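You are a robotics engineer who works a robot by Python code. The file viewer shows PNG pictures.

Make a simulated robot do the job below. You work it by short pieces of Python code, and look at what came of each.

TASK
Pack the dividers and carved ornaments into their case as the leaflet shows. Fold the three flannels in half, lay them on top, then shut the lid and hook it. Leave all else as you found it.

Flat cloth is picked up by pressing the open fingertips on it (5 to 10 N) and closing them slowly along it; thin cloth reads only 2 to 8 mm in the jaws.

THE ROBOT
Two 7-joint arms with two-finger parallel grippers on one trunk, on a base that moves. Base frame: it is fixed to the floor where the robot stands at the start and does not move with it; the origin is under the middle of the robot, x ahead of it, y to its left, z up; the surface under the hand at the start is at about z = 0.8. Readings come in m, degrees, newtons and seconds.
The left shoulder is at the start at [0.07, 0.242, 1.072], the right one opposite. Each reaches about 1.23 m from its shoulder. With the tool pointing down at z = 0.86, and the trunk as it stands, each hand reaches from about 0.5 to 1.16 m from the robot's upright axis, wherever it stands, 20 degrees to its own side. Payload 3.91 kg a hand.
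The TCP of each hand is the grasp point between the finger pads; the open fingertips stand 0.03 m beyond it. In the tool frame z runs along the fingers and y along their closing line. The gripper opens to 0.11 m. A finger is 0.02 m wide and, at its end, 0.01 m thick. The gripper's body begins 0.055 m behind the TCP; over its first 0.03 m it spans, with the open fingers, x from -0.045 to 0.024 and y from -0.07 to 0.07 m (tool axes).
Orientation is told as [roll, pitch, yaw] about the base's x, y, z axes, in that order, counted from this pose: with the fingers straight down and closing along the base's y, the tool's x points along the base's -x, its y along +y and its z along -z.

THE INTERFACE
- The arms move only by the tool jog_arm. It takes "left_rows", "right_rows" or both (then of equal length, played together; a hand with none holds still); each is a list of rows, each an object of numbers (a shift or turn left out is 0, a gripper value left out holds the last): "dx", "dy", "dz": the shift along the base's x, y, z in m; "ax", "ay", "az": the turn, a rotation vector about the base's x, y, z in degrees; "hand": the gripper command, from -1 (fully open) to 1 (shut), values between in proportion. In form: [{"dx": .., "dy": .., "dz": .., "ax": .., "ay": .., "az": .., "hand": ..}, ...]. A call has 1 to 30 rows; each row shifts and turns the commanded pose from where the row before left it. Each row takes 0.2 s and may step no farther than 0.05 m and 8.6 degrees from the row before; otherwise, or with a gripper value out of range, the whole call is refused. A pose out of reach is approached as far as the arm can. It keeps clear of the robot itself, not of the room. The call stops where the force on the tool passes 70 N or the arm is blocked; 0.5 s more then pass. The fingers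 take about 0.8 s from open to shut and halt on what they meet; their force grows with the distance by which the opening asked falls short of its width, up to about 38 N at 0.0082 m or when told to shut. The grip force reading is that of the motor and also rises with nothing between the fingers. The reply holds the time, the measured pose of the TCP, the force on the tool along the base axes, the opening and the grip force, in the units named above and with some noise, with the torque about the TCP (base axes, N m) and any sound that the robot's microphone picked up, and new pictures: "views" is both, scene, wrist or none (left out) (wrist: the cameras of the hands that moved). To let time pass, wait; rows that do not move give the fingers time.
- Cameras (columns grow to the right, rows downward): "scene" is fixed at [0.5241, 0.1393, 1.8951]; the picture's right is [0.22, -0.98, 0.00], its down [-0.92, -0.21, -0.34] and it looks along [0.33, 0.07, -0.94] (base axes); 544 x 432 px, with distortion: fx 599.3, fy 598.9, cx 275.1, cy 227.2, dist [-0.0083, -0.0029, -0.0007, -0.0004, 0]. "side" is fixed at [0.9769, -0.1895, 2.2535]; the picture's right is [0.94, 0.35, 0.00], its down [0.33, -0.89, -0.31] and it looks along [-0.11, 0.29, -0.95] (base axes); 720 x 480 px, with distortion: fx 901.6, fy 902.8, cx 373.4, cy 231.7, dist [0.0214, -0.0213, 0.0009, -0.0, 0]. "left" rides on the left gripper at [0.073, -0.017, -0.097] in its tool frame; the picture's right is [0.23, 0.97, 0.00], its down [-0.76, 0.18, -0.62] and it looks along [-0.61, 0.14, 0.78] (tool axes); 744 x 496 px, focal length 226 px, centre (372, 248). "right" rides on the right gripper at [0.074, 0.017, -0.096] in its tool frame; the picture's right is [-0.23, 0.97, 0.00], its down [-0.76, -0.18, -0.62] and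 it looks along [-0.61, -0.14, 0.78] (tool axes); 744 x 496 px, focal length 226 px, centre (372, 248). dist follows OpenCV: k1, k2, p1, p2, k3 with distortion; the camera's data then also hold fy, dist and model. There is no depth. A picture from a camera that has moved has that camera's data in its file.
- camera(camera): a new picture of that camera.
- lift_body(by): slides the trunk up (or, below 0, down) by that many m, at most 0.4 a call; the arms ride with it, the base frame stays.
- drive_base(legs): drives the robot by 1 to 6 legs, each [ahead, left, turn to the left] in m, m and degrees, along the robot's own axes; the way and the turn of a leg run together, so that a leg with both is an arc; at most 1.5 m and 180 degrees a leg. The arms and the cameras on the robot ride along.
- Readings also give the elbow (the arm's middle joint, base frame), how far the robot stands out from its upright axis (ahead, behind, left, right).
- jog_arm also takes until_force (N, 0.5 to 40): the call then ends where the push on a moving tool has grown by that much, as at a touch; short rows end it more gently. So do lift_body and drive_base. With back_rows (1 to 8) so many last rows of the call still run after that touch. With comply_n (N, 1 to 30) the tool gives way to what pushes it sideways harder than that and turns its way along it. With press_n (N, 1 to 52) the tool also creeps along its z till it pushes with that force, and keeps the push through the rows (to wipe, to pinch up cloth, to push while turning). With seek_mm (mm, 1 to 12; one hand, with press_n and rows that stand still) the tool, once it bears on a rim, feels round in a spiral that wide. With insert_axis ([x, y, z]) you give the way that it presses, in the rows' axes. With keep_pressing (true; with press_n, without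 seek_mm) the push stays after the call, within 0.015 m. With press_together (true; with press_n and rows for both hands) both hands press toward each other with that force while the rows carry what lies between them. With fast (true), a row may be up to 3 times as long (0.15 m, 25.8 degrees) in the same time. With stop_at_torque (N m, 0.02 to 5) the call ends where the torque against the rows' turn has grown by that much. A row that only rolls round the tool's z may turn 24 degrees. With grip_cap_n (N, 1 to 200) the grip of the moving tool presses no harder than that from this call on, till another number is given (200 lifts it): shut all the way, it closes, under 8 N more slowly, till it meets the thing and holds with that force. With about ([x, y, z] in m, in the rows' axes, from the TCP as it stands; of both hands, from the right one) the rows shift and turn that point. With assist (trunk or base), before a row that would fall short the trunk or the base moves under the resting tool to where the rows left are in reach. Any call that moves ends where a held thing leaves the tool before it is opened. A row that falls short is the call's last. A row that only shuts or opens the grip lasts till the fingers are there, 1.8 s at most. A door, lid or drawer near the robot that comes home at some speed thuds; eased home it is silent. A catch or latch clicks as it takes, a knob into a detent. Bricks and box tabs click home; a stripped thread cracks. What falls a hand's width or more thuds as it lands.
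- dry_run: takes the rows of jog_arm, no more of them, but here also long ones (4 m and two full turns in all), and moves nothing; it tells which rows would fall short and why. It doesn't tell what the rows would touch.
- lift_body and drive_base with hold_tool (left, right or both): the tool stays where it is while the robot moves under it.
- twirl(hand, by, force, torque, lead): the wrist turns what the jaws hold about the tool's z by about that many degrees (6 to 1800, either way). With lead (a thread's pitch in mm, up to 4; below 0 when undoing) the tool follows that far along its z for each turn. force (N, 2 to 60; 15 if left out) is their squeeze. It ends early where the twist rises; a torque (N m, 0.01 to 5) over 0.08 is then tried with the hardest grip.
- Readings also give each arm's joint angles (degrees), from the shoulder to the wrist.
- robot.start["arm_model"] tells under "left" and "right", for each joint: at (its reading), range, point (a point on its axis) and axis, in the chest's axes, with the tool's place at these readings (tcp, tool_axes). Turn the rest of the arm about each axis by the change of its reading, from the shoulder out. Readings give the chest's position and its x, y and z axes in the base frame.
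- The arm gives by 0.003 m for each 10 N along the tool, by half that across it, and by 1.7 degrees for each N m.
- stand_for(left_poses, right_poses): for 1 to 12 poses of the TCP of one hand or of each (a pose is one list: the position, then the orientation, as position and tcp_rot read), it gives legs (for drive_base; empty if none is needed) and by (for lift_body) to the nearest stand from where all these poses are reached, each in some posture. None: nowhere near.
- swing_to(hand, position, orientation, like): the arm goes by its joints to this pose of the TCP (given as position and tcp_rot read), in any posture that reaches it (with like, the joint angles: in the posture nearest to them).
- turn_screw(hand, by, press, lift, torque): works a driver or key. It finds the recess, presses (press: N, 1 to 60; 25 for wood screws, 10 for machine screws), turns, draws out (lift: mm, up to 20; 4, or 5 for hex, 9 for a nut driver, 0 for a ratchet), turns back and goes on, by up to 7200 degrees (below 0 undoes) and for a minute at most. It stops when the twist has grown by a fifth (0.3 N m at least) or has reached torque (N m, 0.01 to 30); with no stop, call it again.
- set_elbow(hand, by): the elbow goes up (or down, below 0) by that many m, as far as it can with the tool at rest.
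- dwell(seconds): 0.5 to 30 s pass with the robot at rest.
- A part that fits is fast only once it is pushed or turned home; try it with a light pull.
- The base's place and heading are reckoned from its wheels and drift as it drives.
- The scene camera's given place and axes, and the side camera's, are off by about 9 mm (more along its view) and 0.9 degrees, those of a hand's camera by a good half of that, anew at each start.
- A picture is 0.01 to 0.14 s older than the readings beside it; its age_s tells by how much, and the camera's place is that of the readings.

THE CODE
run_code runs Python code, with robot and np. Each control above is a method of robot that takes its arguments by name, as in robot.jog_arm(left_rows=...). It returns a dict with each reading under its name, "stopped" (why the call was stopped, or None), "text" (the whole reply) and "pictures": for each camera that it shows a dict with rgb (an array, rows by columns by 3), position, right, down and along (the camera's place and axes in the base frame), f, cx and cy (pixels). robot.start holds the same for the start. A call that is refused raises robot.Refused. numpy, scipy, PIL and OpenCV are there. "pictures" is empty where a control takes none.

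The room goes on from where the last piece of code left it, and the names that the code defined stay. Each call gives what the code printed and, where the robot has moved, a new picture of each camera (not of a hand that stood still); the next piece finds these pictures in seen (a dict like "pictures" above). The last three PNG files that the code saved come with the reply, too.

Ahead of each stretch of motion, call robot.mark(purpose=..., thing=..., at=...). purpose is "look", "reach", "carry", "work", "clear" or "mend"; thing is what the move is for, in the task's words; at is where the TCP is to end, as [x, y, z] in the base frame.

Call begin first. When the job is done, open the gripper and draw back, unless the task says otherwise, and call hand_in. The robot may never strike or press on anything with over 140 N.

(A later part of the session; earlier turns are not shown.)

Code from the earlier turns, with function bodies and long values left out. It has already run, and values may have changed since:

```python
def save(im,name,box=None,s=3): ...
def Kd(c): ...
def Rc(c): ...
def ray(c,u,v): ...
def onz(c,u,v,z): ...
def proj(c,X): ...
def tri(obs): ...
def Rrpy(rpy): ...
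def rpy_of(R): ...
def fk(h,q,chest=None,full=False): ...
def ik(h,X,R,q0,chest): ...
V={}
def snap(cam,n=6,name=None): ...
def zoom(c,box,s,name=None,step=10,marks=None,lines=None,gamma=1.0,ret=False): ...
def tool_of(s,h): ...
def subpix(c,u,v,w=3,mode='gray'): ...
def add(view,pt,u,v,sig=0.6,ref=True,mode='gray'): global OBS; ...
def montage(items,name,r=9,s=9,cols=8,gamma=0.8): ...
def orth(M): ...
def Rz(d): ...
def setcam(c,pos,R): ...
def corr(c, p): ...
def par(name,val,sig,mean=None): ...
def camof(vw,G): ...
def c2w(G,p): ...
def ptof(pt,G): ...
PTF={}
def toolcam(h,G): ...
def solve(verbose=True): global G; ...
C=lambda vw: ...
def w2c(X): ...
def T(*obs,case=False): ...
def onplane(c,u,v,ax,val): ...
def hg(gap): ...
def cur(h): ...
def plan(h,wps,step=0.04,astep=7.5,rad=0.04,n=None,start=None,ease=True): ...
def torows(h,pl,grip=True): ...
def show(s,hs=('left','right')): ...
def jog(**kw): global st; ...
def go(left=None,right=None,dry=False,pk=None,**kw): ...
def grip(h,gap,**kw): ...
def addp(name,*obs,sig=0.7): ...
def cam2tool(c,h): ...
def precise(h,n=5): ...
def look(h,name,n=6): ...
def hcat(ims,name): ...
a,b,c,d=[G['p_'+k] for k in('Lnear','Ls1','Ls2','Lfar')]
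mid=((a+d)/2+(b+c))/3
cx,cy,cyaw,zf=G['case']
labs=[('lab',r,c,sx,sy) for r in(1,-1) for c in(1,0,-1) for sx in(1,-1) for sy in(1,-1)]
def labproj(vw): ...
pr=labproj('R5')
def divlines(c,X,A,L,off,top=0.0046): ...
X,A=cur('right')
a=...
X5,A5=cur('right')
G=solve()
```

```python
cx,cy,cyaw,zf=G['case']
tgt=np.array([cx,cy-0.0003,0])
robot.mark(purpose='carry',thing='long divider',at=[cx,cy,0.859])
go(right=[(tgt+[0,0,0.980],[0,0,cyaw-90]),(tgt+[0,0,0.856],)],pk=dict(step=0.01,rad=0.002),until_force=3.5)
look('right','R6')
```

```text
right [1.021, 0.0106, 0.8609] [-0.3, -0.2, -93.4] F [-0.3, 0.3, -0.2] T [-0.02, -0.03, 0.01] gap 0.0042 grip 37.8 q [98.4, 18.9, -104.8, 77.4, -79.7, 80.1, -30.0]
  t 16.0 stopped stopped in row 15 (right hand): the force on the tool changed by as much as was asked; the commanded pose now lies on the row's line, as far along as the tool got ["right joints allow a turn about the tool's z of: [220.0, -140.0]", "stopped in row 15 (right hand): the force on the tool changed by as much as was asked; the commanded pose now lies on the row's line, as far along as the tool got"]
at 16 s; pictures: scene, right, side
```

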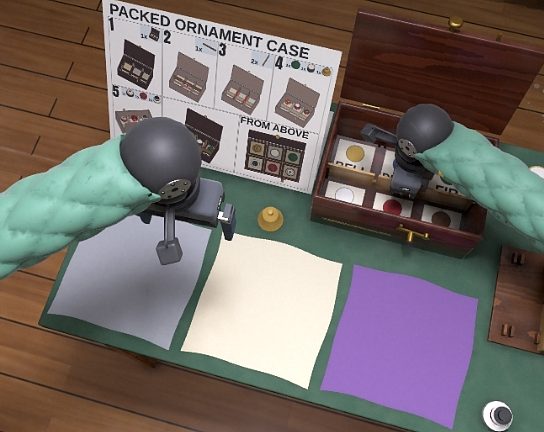

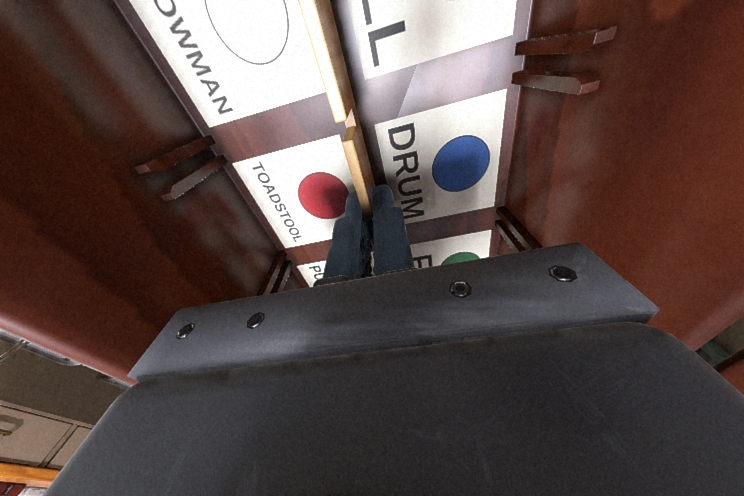

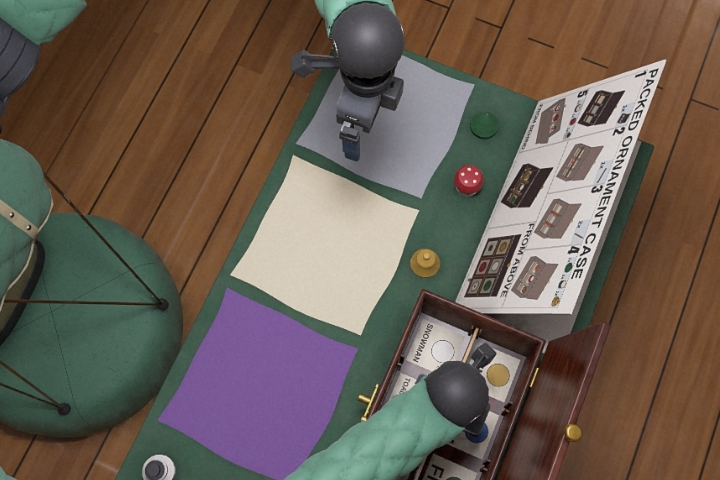

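```python
snap('scene',8,'S6'); snap('side',8,'D6')
pr=labproj('R6')
zoom(V['R6'],(120,0,630,300),2.8,'a.png',marks=pr,gamma=0.6,step=20)
X,A=cur('right')
hcat([zoom(V['S6'],(310,140,380,200),10,gamma=0.6,ret=True),zoom(V['S6'],(425,170,495,230),10,gamma=0.6,ret=True)],'b.png')
zoom(V['D6'],(450,305,510,365),12,'c.png',gamma=0.6)
```

```text
at 16 s; pictures: a.png, b.png, c.png
```

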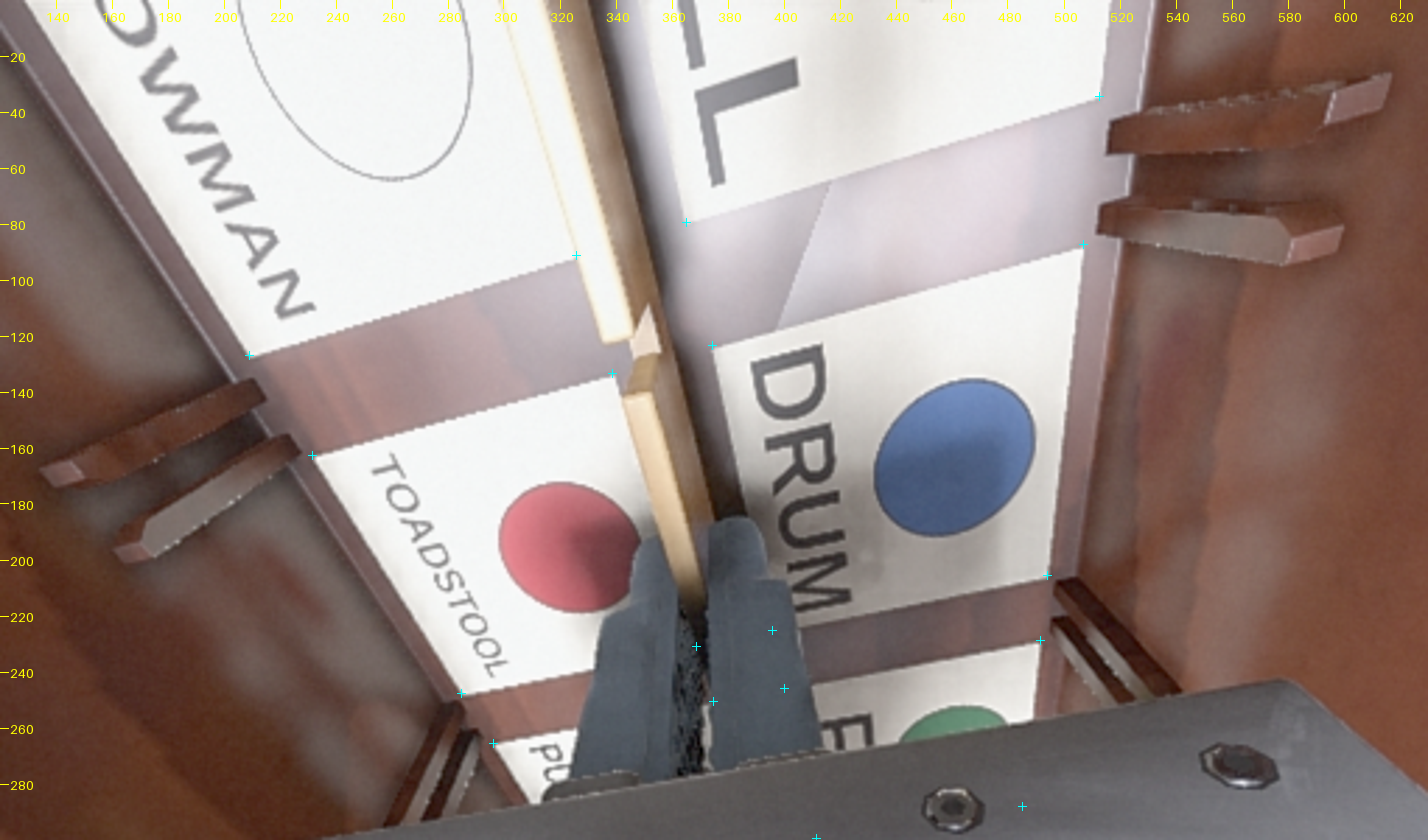

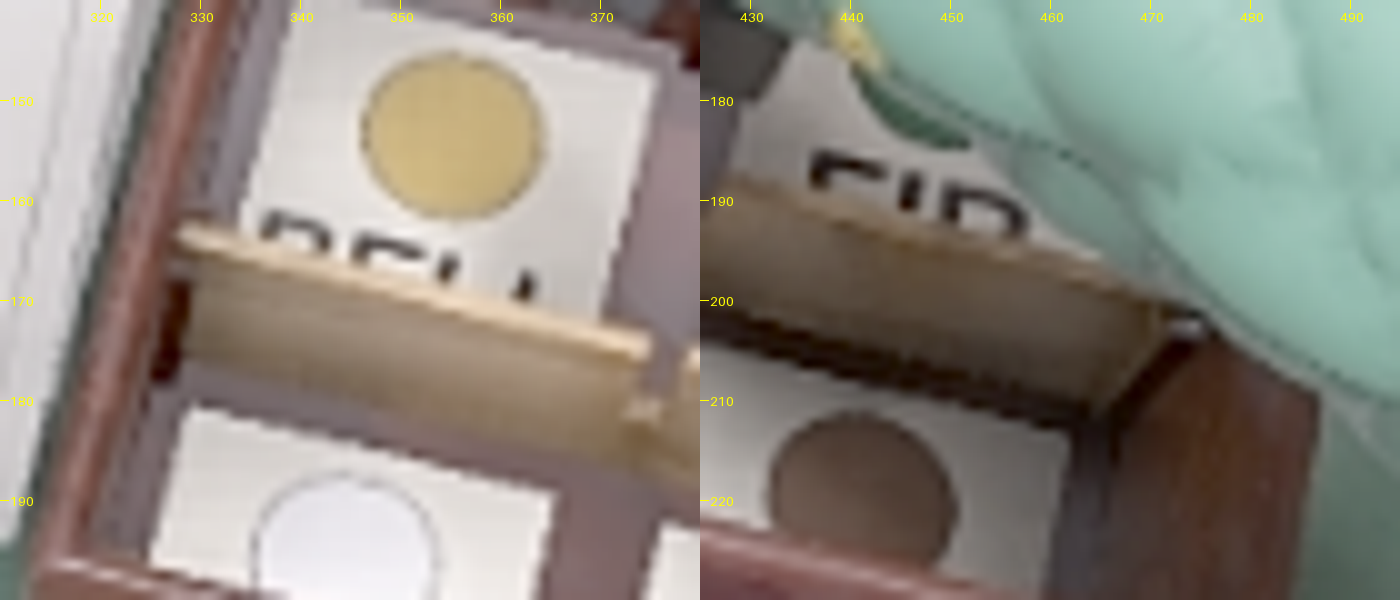

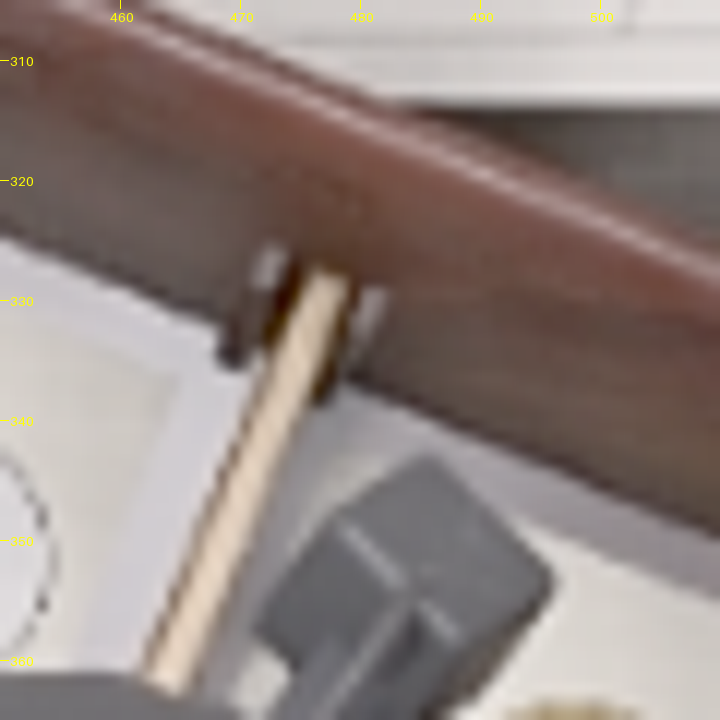

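```python
for a in [((1,1,1,-1),512.2,35),((1,1,-1,-1),365,79.7),((1,0,1,1),506.8,87.8),((1,0,-1,1),374.3,123.8),((1,0,1,-1),494,205.5),((1,-1,1,1),491.3,229),((-1,1,-1,-1),209.3,127.2),((-1,0,-1,1),231.7,163),((-1,0,-1,-1),284.7,247.8),((-1,-1,-1,1),296,265.5),((-1,0,1,1),338.8,134)]:
    add('R6',('lab',)+a[0],a[1],a[2],0.5,ref=True)
for a in [((1,1,1),604.5,35),((1,1,-1),589.5,86.7),((-1,1,1),142.3,169),((-1,1,-1),168,196.3)]:
    add('R6',('fn','guide')+a[0],a[1],a[2],0.8,ref=False)
G=solve(False); print(G['case'],G['guide'],G['zt'])
X,A=cur('right')
robot.mark(purpose='clear',thing='long divider',at=[X[0],X[1],0.97])
grip('right',0.03)
u=np.array([np.cos(np.radians(-2.5)),np.sin(np.radians(-2.5)),0])
g1=np.array([0.8595,-0.2899,0])+0.02*u
robot.mark(purpose='reach',thing='first short divider',at=[g1[0],g1[1],0.861])
go(right=[([X[0],X[1],0.985],),([g1[0]+0.01,g1[1]+0.02,0.985],[0,0,-8]),([g1[0],g1[1],0.92],[0,0,-2.5])],pk=dict(rad=[0.035,0.035]))
look('right','R7')
pr=proj(C('R7'),[G['p_s1near'],G['p_s2near'],G['p_s1far'],G['p_s2far']]); print(pr)
zoom(V['R7'],(190,0,440,300),4.5,'a.png',marks=pr,gamma=0.7)
```

```text
[ 1.0221  0.0105 -3.1915  0.8046] [ 0.0907  0.0471  0.0069  0.8556  0.     -0.    ] [0.7976]
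right [1.021, 0.0113, 0.8612] [-0.4, -0.3, -93.4] F [-0.2, 0.3, 0.2] T [-0.04, -0.03, 0.0] gap 0.0301 grip 0.0 q [98.4, 18.8, -104.8, 77.3, -79.6, 80.2, -29.9]
  t 16.6 stopped None ["right joints allow a turn about the tool's z of: [220.0, -140.0]"]
right [0.8782, -0.2922, 0.9197] [0.4, 0.2, -2.3] F [-0.4, 0.4, 0.1] T [-0.04, -0.04, 0.01] gap 0.0301 grip 0.0 q [101.0, 54.5, -99.4, 106.5, -84.0, 87.2, -126.3]
  t 20.8 stopped None ["right joints allow a turn about the tool's z of: [300.0, -40.0]"]
[[314.1545 -61.1532]
 [193.6798 -15.1803]
 [390.7669 254.6322]
 [328.1416 266.1963]]
at 21 s; pictures: scene, right, side, a.png
```

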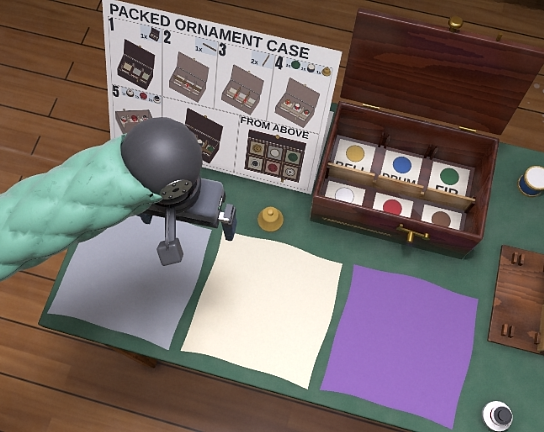

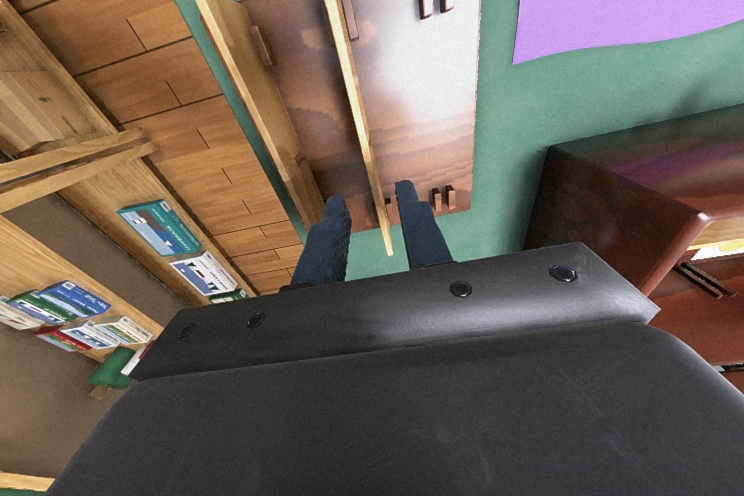

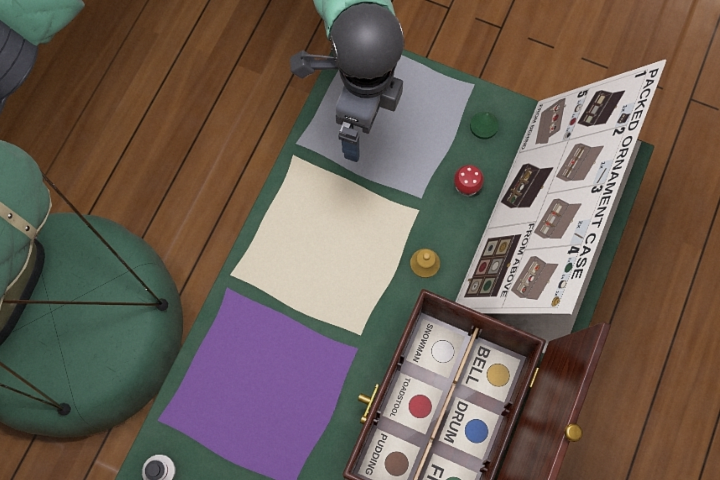

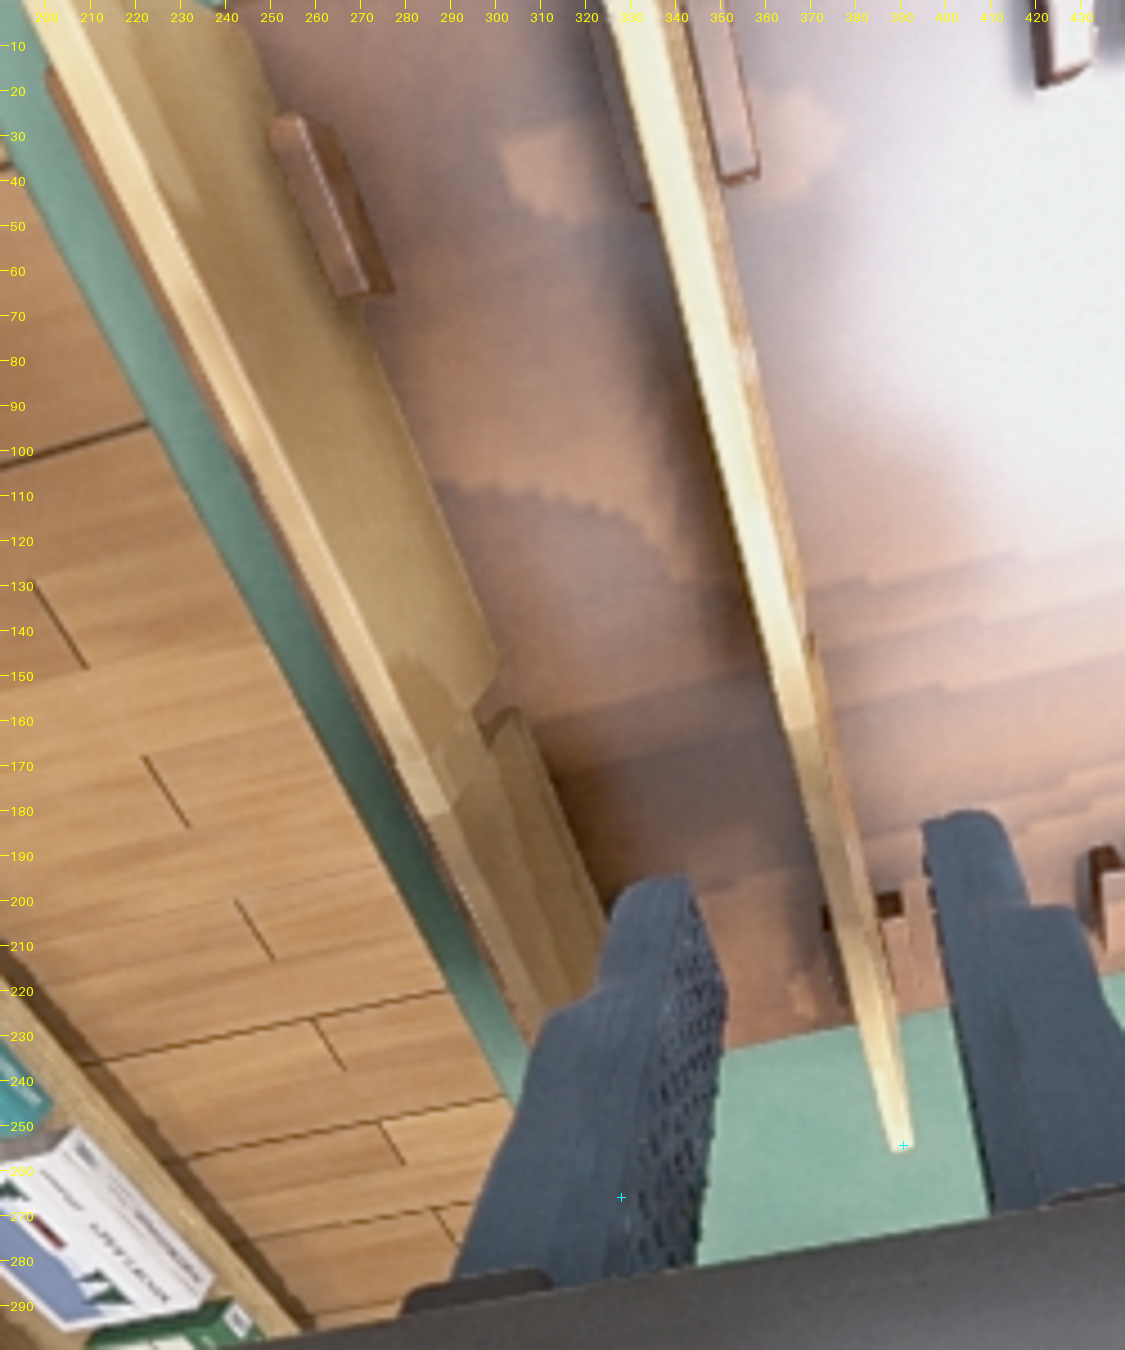

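```python
addp('s1far',('R7',390.3,255.5)); add('R7',('tab','pFR'),513.3,64.5,0.7,mode='purple')
G=solve(False)
ztop=0.8555
for k in('s1near','s1far','s2near','s2far'): print(k,G['p_'+k])
n1=onz(C('R2'),223.3,39.3,ztop); f1=onz(C('R7'),390.3,255.5,ztop); print(n1,f1,np.linalg.norm(f1-n1), onz(C('R7'),331.7,1,ztop))
m1=(n1+f1)/2; y1=np.degrees(np.arctan2(*(f1-n1)[1::-1])); print(m1,y1)
g1=m1+0.02*u
go(right=[([g1[0],g1[1],0.861],[0,0,-2.5],0.02)],pk=dict(step=0.025))
grip('right',0)
X,A=cur('right'); off1=A.T@(m1-X); print('mid in tool',off1)
look('right','R8')
cx,cy,cyaw,zf=G['case']
def place_xy(case_xy,off,R):
    return c2w(G,[case_xy[0],case_xy[1],0])-(R@off)*[1,1,0]
Rk=Rrpy([0,0,cyaw]); t=place_xy([0,0.0471],off1*[1,0,1],Rk); print(t)
robot.mark(purpose='carry',thing='first short divider',at=[t[0],t[1],0.861])
go(right=[([X[0],X[1],0.995],),(t+[0,0,1.005],Rk),(t+[0,0,0.988],)],pk=dict(rad=[0.045,0.015]))
look('right','R9'); snap('scene',8,'S9'); snap('side',8,'D9')
```

```text
s1near [ 0.7672 -0.286   0.8549]
s1far [ 0.9516 -0.2944  0.8556]
s2near [ 0.7645 -0.3453  0.856 ]
s2far [ 0.9477 -0.3548  0.8564]
[ 0.7673 -0.2855  0.8555] [ 0.9519 -0.2946  0.8555] 0.18485018604057105 [ 0.7866 -0.2857  0.8555]
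[ 0.8596 -0.2901  0.8555] -2.816811470127332
right [0.8799, -0.2902, 0.861] [-0.2, 0.3, -2.6] F [-0.1, 0.2, -0.2] T [-0.02, -0.02, 0.01] gap 0.0211 grip 0.0 q [98.2, 53.9, -102.1, 106.4, -87.1, 83.4, -125.5]
  t 22.4 stopped None ["right joints allow a turn about the tool's z of: [300.0, -40.0]"]
right [0.8797, -0.2902, 0.8606] [-0.1, -0.2, -2.6] F [-0.3, 0.5, 0.1] T [-0.07, -0.04, 0.01] gap 0.0042 grip 38.1 q [98.2, 54.1, -102.1, 106.6, -87.5, 83.0, -125.4]
  t 23.2 stopped None ["right joints allow a turn about the tool's z of: [300.0, -40.0]"]
mid in tool [ 0.0201 -0.0008  0.005 ]
[1.0448 0.0564 0.    ]
right [1.0453, 0.0562, 0.9888] [-0.2, 0.1, -3.5] F [0.0, 0.1, -0.5] T [-0.01, -0.01, 0.0] gap 0.0042 grip 37.9 q [101.7, 13.5, -96.7, 68.5, -78.4, 90.4, -121.9]
  t 26.7 stopped None ["right joints allow a turn about the tool's z of: [310.0, -50.0]"]
at 27 s; pictures: scene, right, side
```

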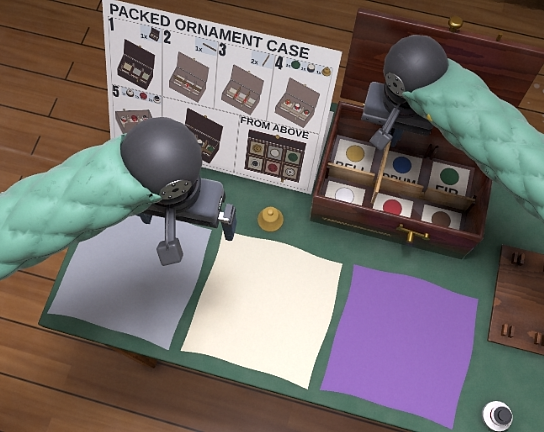

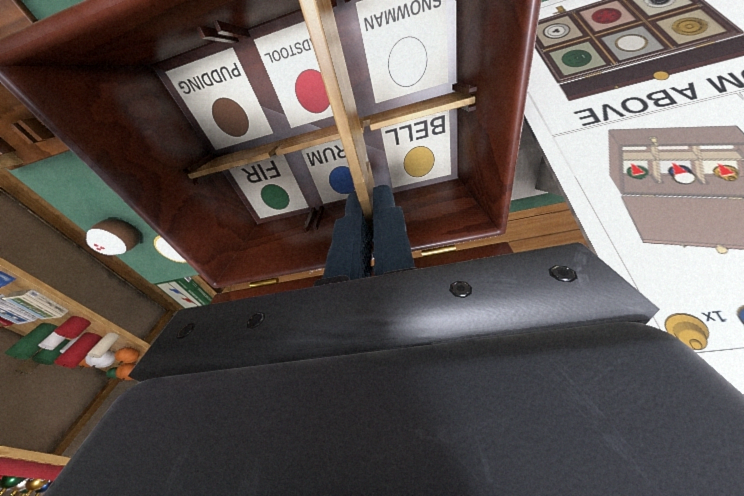

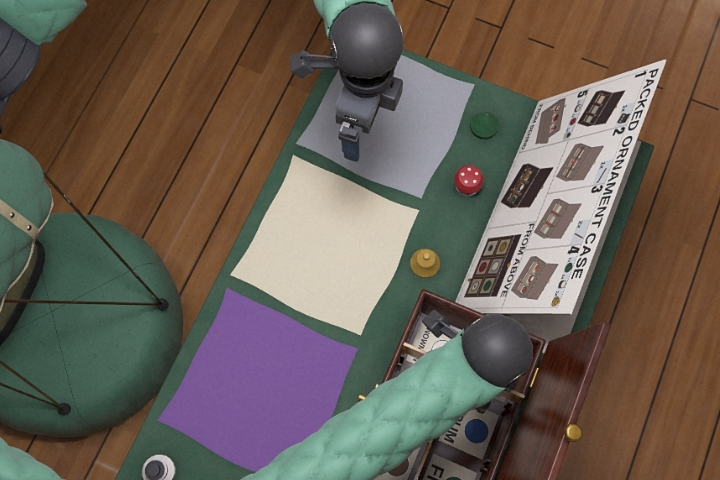

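```python
def autolab(vw,maxd=2.0,w=3,which=None):
    c=V[vw]; pr=labproj(vw); g=c['rgb'].astype(float).mean(2); used=[]
    cc=camof(vw,G)
    for l,(u_,v_) in zip(labs,pr):
        if not(6<u_<c['rgb'].shape[1]-6 and 6<v_<c['rgb'].shape[0]-6): continue
        # inside must be bright, the three other quadrants darker
        P0=ptof(l,G); q=[]
        for a,b in((-1,-1),(1,-1),(-1,1),(1,1)):
            d=np.array([a*l[3],b*l[4],0])*0.0028@Rz(G['case'][2]).T; x,y=proj(cc,P0+d)[0]
            q.append(g[int(np.clip(y,0,g.shape[0]-1)),int(np.clip(x,0,g.shape[1]-1))])
        if q[0]<max(q[1:])+25 or np.ptp(q[1:])>45: continue
        p=subpix(c,u_,v_,w)
        if np.hypot(p[0]-u_,p[1]-v_)<maxd: used.append((l,p,p-[u_,v_]))
    return used
us=autolab('R9'); 
for l,p,e in us: print(l,p,e)
X,A=cur('right')
zoom(V['R9'],(150,0,490,240),4,'a.png',marks=labproj('R9'),gamma=0.7)
hcat([zoom(V['S9'],(355,115,415,215),10,gamma=0.7,lines=divlines(C('S9'),X,A,0.184,off1[0]),ret=True),zoom(V['S9'],(355,115,415,215),10,gamma=0.7,ret=True)],'b.png')
hcat([zoom(V['D9'],(390,330,450,380),10,gamma=0.7,lines=divlines(C('D9'),X,A,0.184,off1[0]),ret=True),zoom(V['D9'],(480,370,540,420),10,gamma=0.7,lines=divlines(C('D9'),X,A,0.184,off1[0]),ret=True)],'c.png')
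```

```text
('lab', 1, 1, 1, 1) [450.9431 174.3127] [ 0.0962 -0.9311]
('lab', 1, 1, 1, -1) [393.05   187.9991] [ 0.2662 -0.5661]
('lab', 1, 0, 1, -1) [323.7329 204.0804] [ 0.0191 -0.3314]
('lab', 1, -1, 1, 1) [308.7519 207.0598] [-0.0771 -0.7669]
('lab', 1, -1, 1, -1) [260.5363 218.5259] [-0.2249 -0.329 ]
('lab', -1, 1, 1, -1) [375.8446 103.2327] [-0.0628 -1.0201]
('lab', -1, 0, 1, 1) [355.7758 110.0761] [0. 0.]
('lab', -1, 0, 1, -1) [291.2193 128.196 ] [-0.4222 -0.4319]
('lab', -1, 0, -1, 1) [331.3658  12.8586] [ 0. -0.]
('lab', -1, 0, -1, -1) [253.7239  39.863 ] [-0.7157 -0.8602]
('lab', -1, -1, 1, 1) [273.2379 133.1607] [-0.4943 -0.6477]
('lab', -1, -1, 1, -1) [216.0106 149.9136] [-0.48   -0.4528]
('lab', -1, -1, -1, 1) [232.2532  47.414 ] [-0.9833 -0.9896]
('lab', -1, -1, -1, -1) [165.2177  71.9208] [-1.0457 -0.7421]
at 27 s; pictures: a.png, b.png, c.png
```

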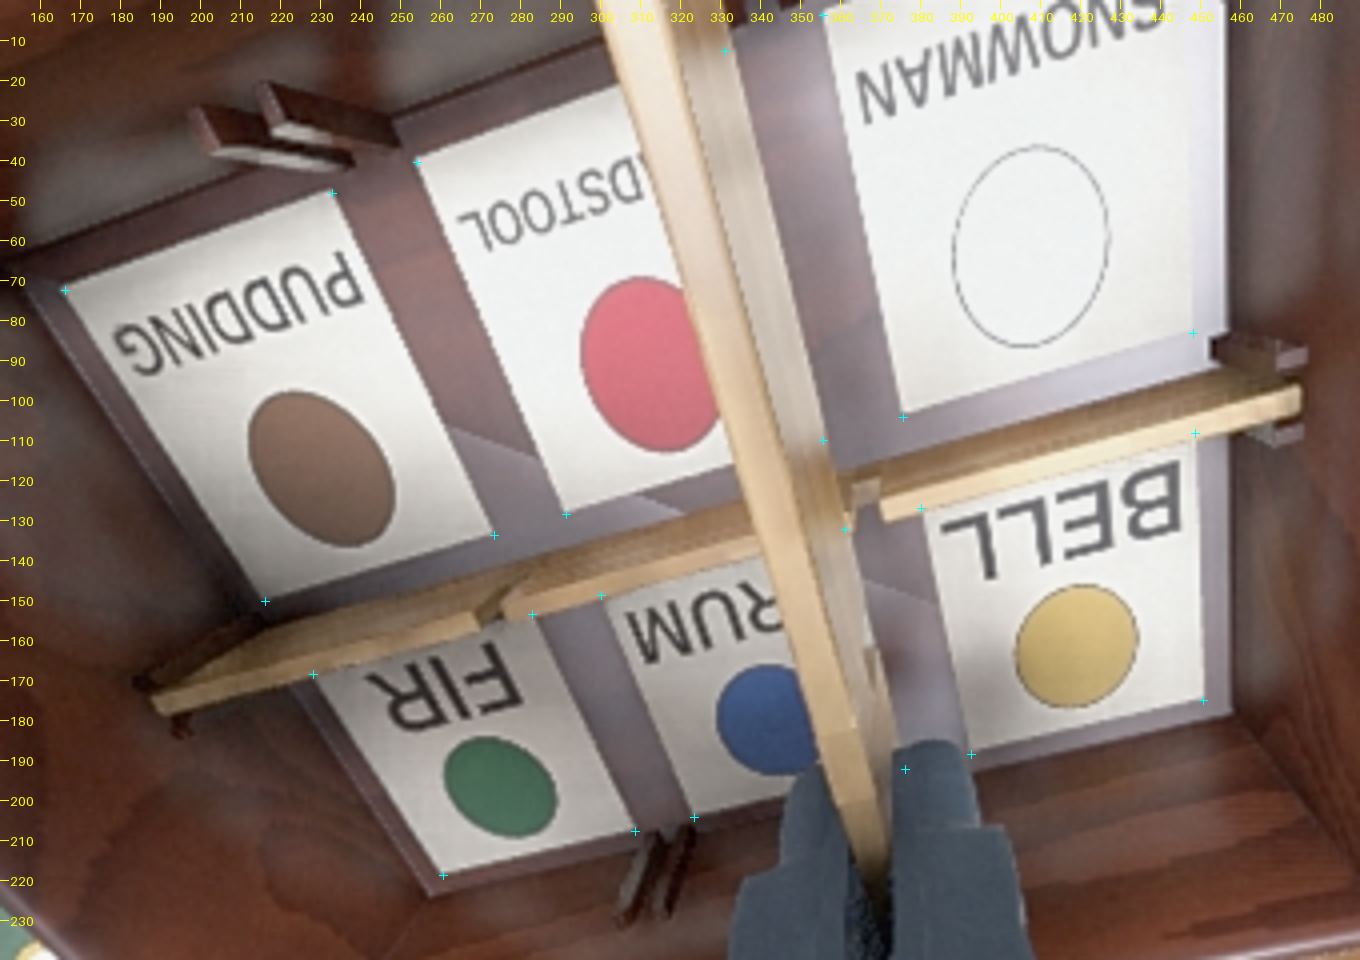

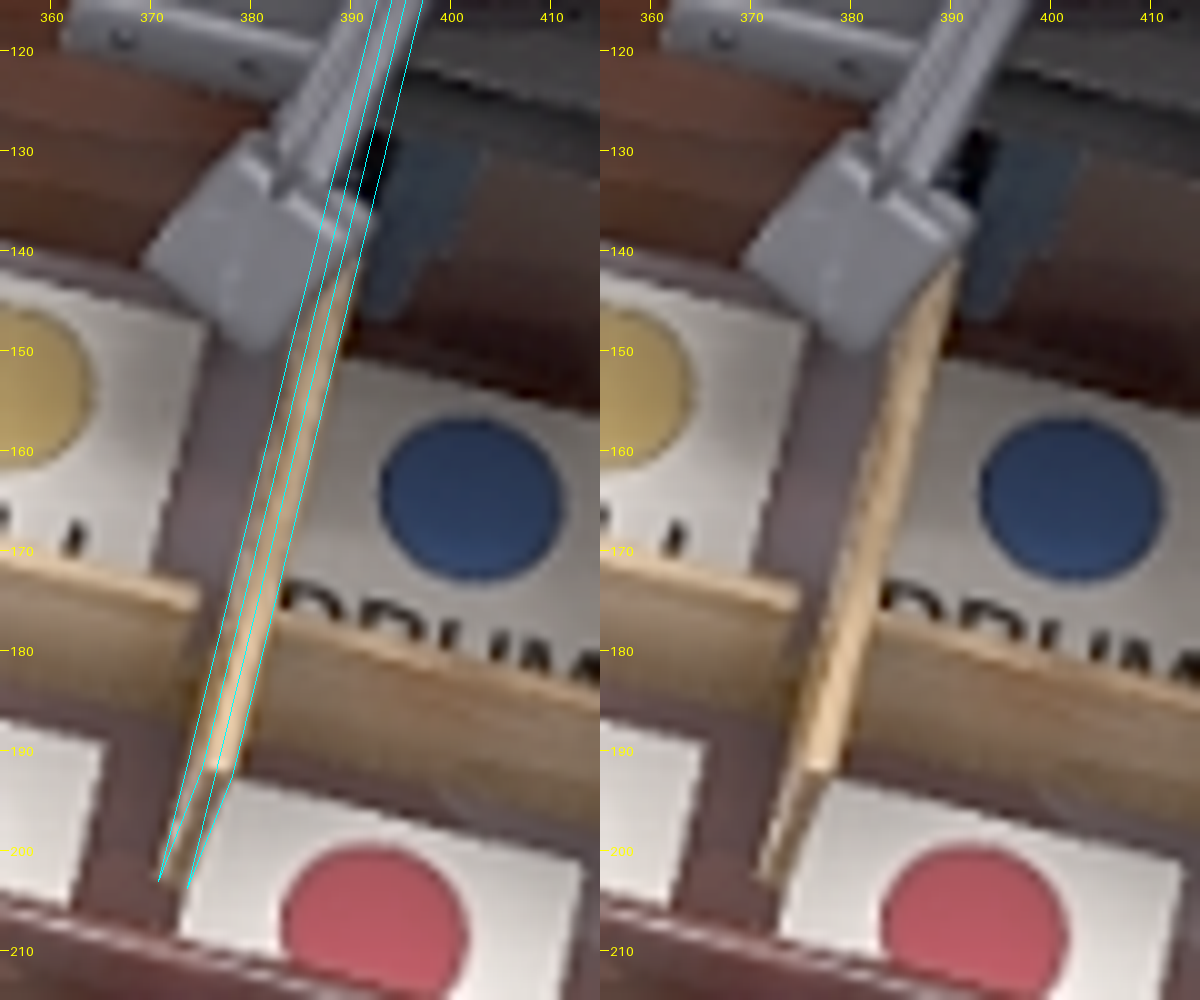

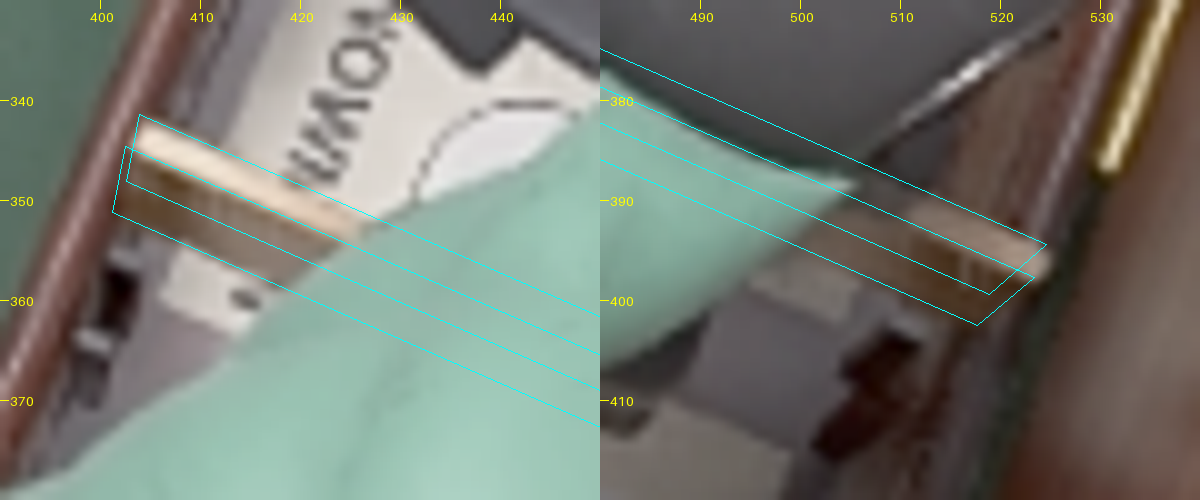

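```python
print(w2c(onz(C('R9'),371,130.5,ztop)),w2c(onz(C('R9'),269.5,156.7,ztop)),w2c(onz(C('R9'),276.5,154.5,ztop)),w2c(onz(C('R9'),475,99.5,ztop)),w2c(onz(C('R9'),188.5,176.5,ztop)))
t=place_xy([-0.0008,0.0471],off1*[1,0,1],Rk)
go(right=[(t+[0,0,0.980],Rk),(t+[0,0,0.856],)],pk=dict(step=0.01,rad=0.002),until_force=4)
look('right','R10')
```

```text
[0.0019 0.0507 0.8555] [ 0.0006 -0.0513  0.8555] [ 0.0004 -0.0436  0.8555] [-0.0001  0.1421  0.8555] [-0.0015 -0.1427  0.8555]
right [1.044, 0.0573, 0.9123] [0.2, 0.2, -3.0] F [0.8, 0.2, -0.7] T [-0.04, -0.11, 0.01] gap 0.0042 grip 37.9 q [97.4, 14.0, -97.9, 70.1, -81.2, 86.2, -121.5]
  t 30.6 stopped stopped in row 10 (right hand): the force on the tool changed by as much as was asked; the commanded pose now lies on the row's line, as far along as the tool got ["right joints allow a turn about the tool's z of: [300.0, -50.0]", "stopped in row 10 (right hand): the force on the tool changed by as much as was asked; the commanded pose now lies on the row's line, as far along as the tool got"]
at 31 s; pictures: scene, right, side
```

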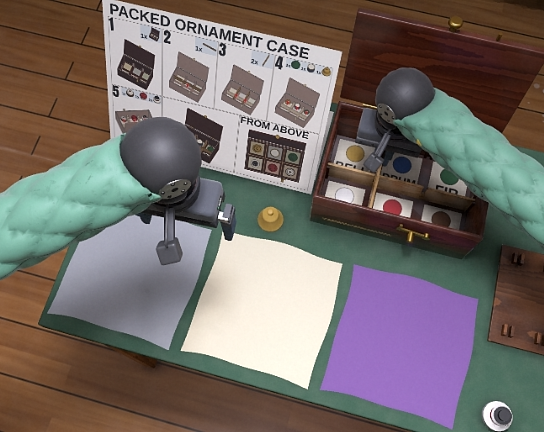

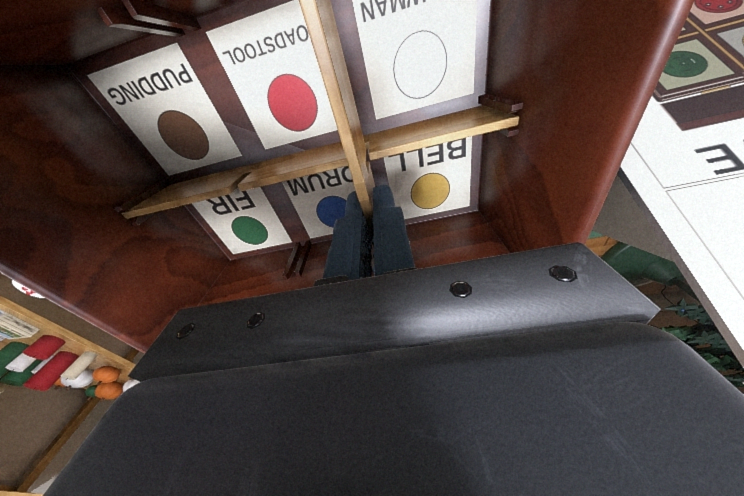

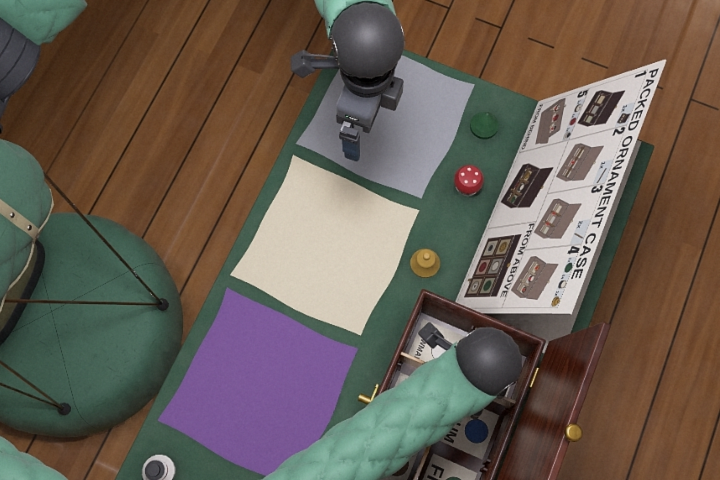

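```python
snap('scene',8,'S10'); snap('side',8,'D10')
X,A=cur('right'); print(w2c(X),rpy_of(A))
for l,p,e in autolab('R10'): print(l,p,e)
zoom(V['R10'],(270,0,450,290),5,'a.png',marks=labproj('R10'),gamma=0.6)
hcat([zoom(V['S10'],(355,155,400,220),14,gamma=0.7,lines=divlines(C('S10'),X,A,0.184,off1[0]),ret=True),zoom(V['S10'],(355,155,400,220),14,gamma=0.7,ret=True)],'b.png')
hcat([zoom(V['D10'],(385,340,430,385),15,gamma=0.6,ret=True),zoom(V['D10'],(485,380,530,425),15,gamma=0.6,ret=True)],'c.png')
```

```text
[0.0192 0.0479 0.9124] [ 0.18   0.265 -2.986]
('lab', 1, 1, 1, 1) [469.5536 205.8555] [ 0.5465 -0.9125]
('lab', 1, 0, 1, -1) [310.4769 238.7146] [-0.0483 -0.097 ]
('lab', 1, -1, 1, 1) [292.1749 242.0993] [-0.068  -0.4088]
('lab', 1, -1, 1, -1) [233.2536 254.3409] [-0.3326 -0.0271]
('lab', -1, 1, 1, 1) [473.6346  93.0742] [ 0.6051 -1.2211]
('lab', -1, 1, 1, -1) [376.2688 119.7279] [ 0.3075 -0.6199]
('lab', -1, 0, 1, -1) [265.6238 149.4882] [-0.0104 -0.4707]
('lab', -1, -1, 1, 1) [242.3019 155.9191] [-0.2521 -0.2344]
('lab', -1, -1, 1, -1) [169.1605 175.8406] [-0.4678  0.1143]
('lab', -1, -1, -1, 1) [176.831   42.6561] [-0.8996 -0.8407]
('lab', -1, -1, -1, -1) [87.0848 75.3307] [-1.2985 -0.4981]
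at 31 s; pictures: a.png, b.png, c.png
```

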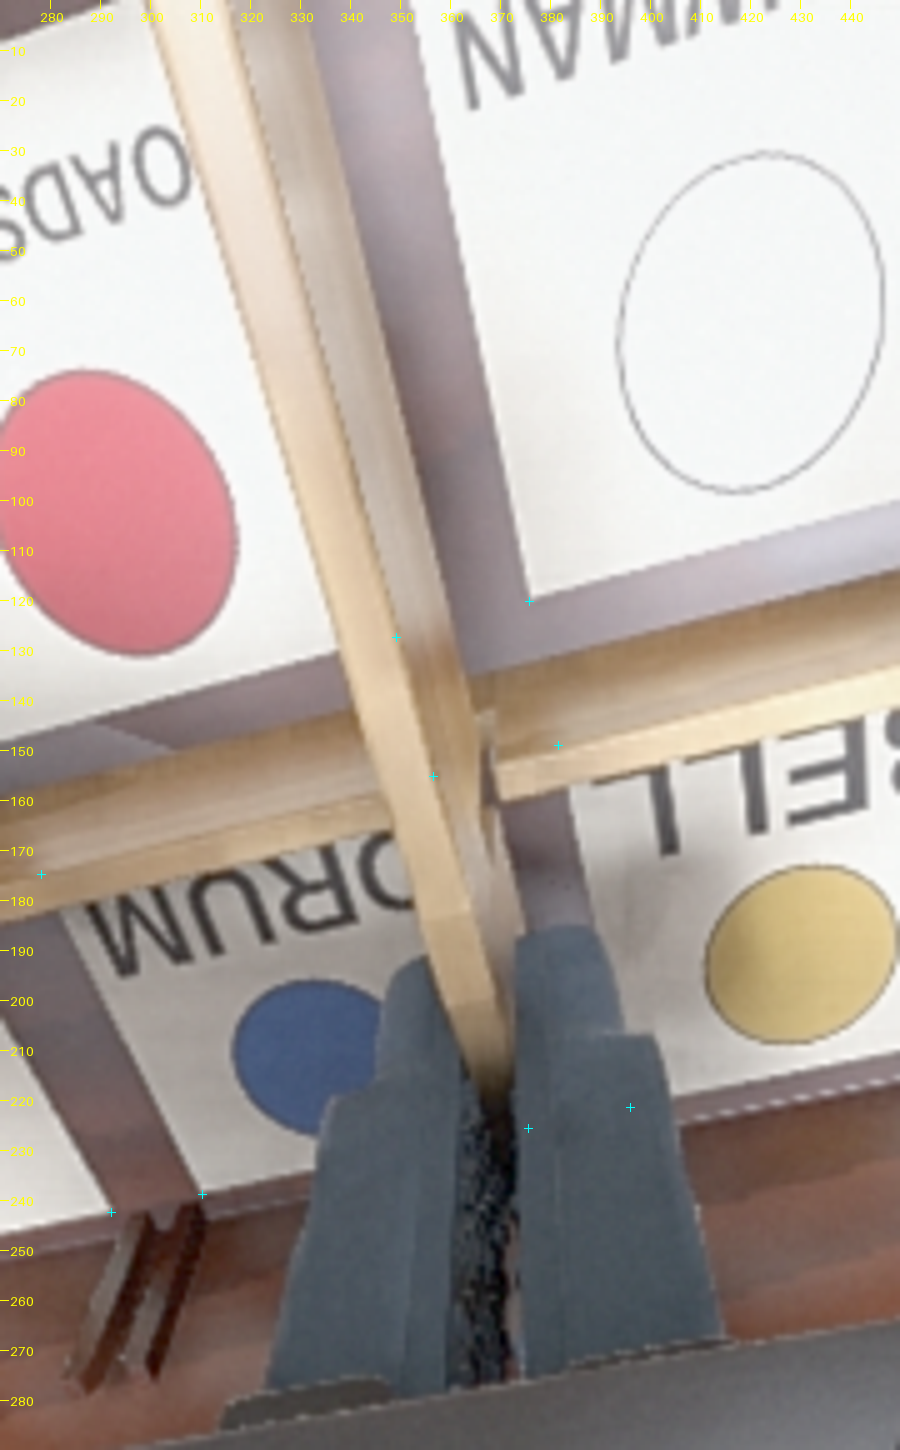

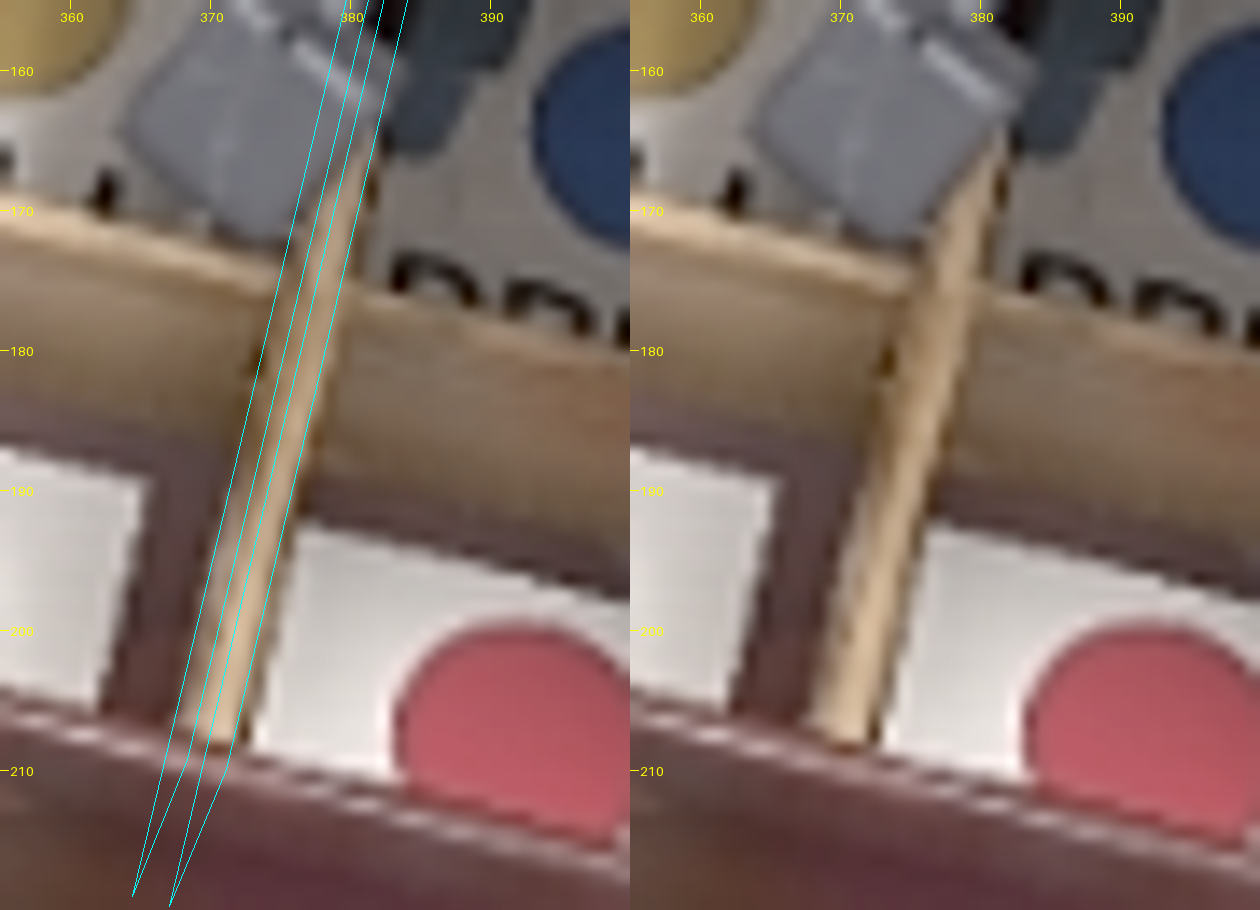

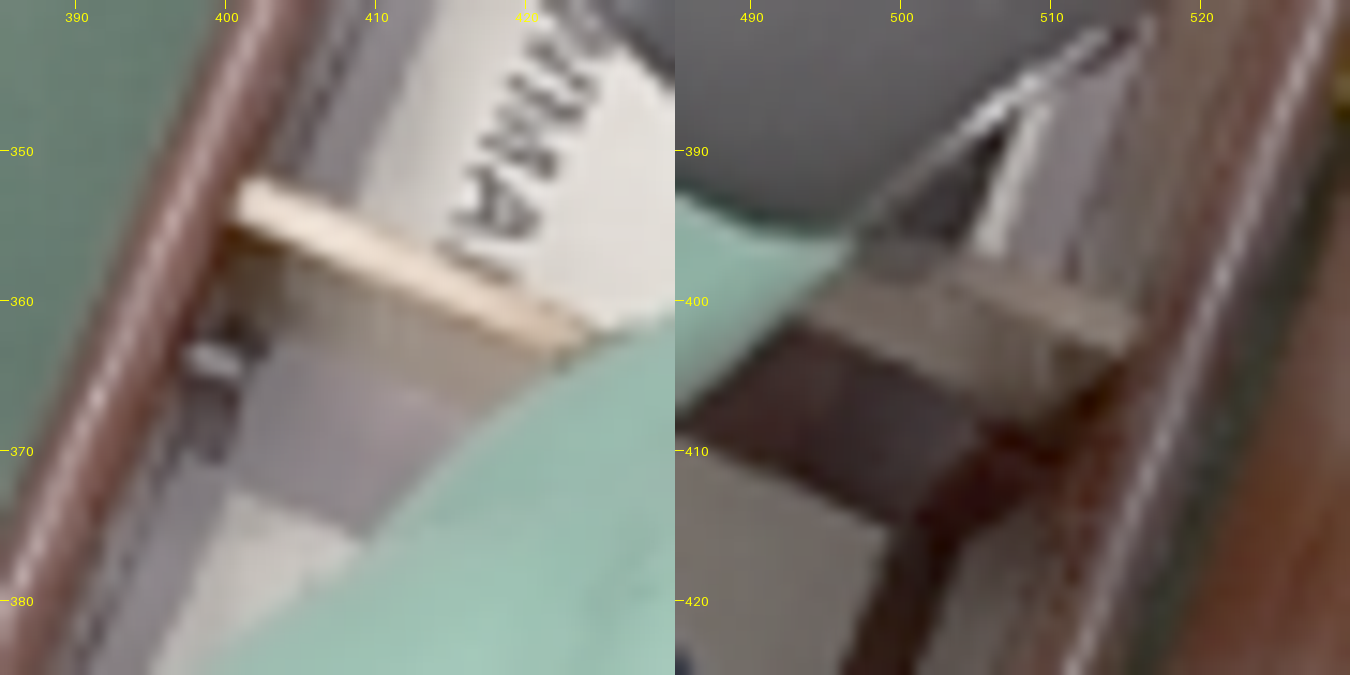

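```python
t=place_xy([-0.0001,0.0469],off1*[1,0,1],Rk)
go(right=[(t+[0,0,0.912],Rk),(t+[0,0,0.855],)],pk=dict(step=0.006,rad=0.0,n=11),until_force=6)
look('right','R11'); print(w2c(cur('right')[0]))
```

```text
right [1.0445, 0.0565, 0.8605] [-0.2, -0.3, -3.5] F [0.1, 0.7, -0.2] T [-0.05, -0.02, 0.03] gap 0.0042 grip 38.0 q [94.7, 13.9, -99.3, 70.4, -83.7, 83.5, -120.7]
  t 33.7 stopped stopped in row 11 (right hand): the force on the tool changed by as much as was asked; the commanded pose now lies on the row's line, as far along as the tool got ["right joints allow a turn about the tool's z of: [310.0, -50.0]", "stopped in row 11 (right hand): the force on the tool changed by as much as was asked; the commanded pose now lies on the row's line, as far along as the tool got"]
[0.0199 0.0472 0.8606]
at 34 s; pictures: scene, right, side
```

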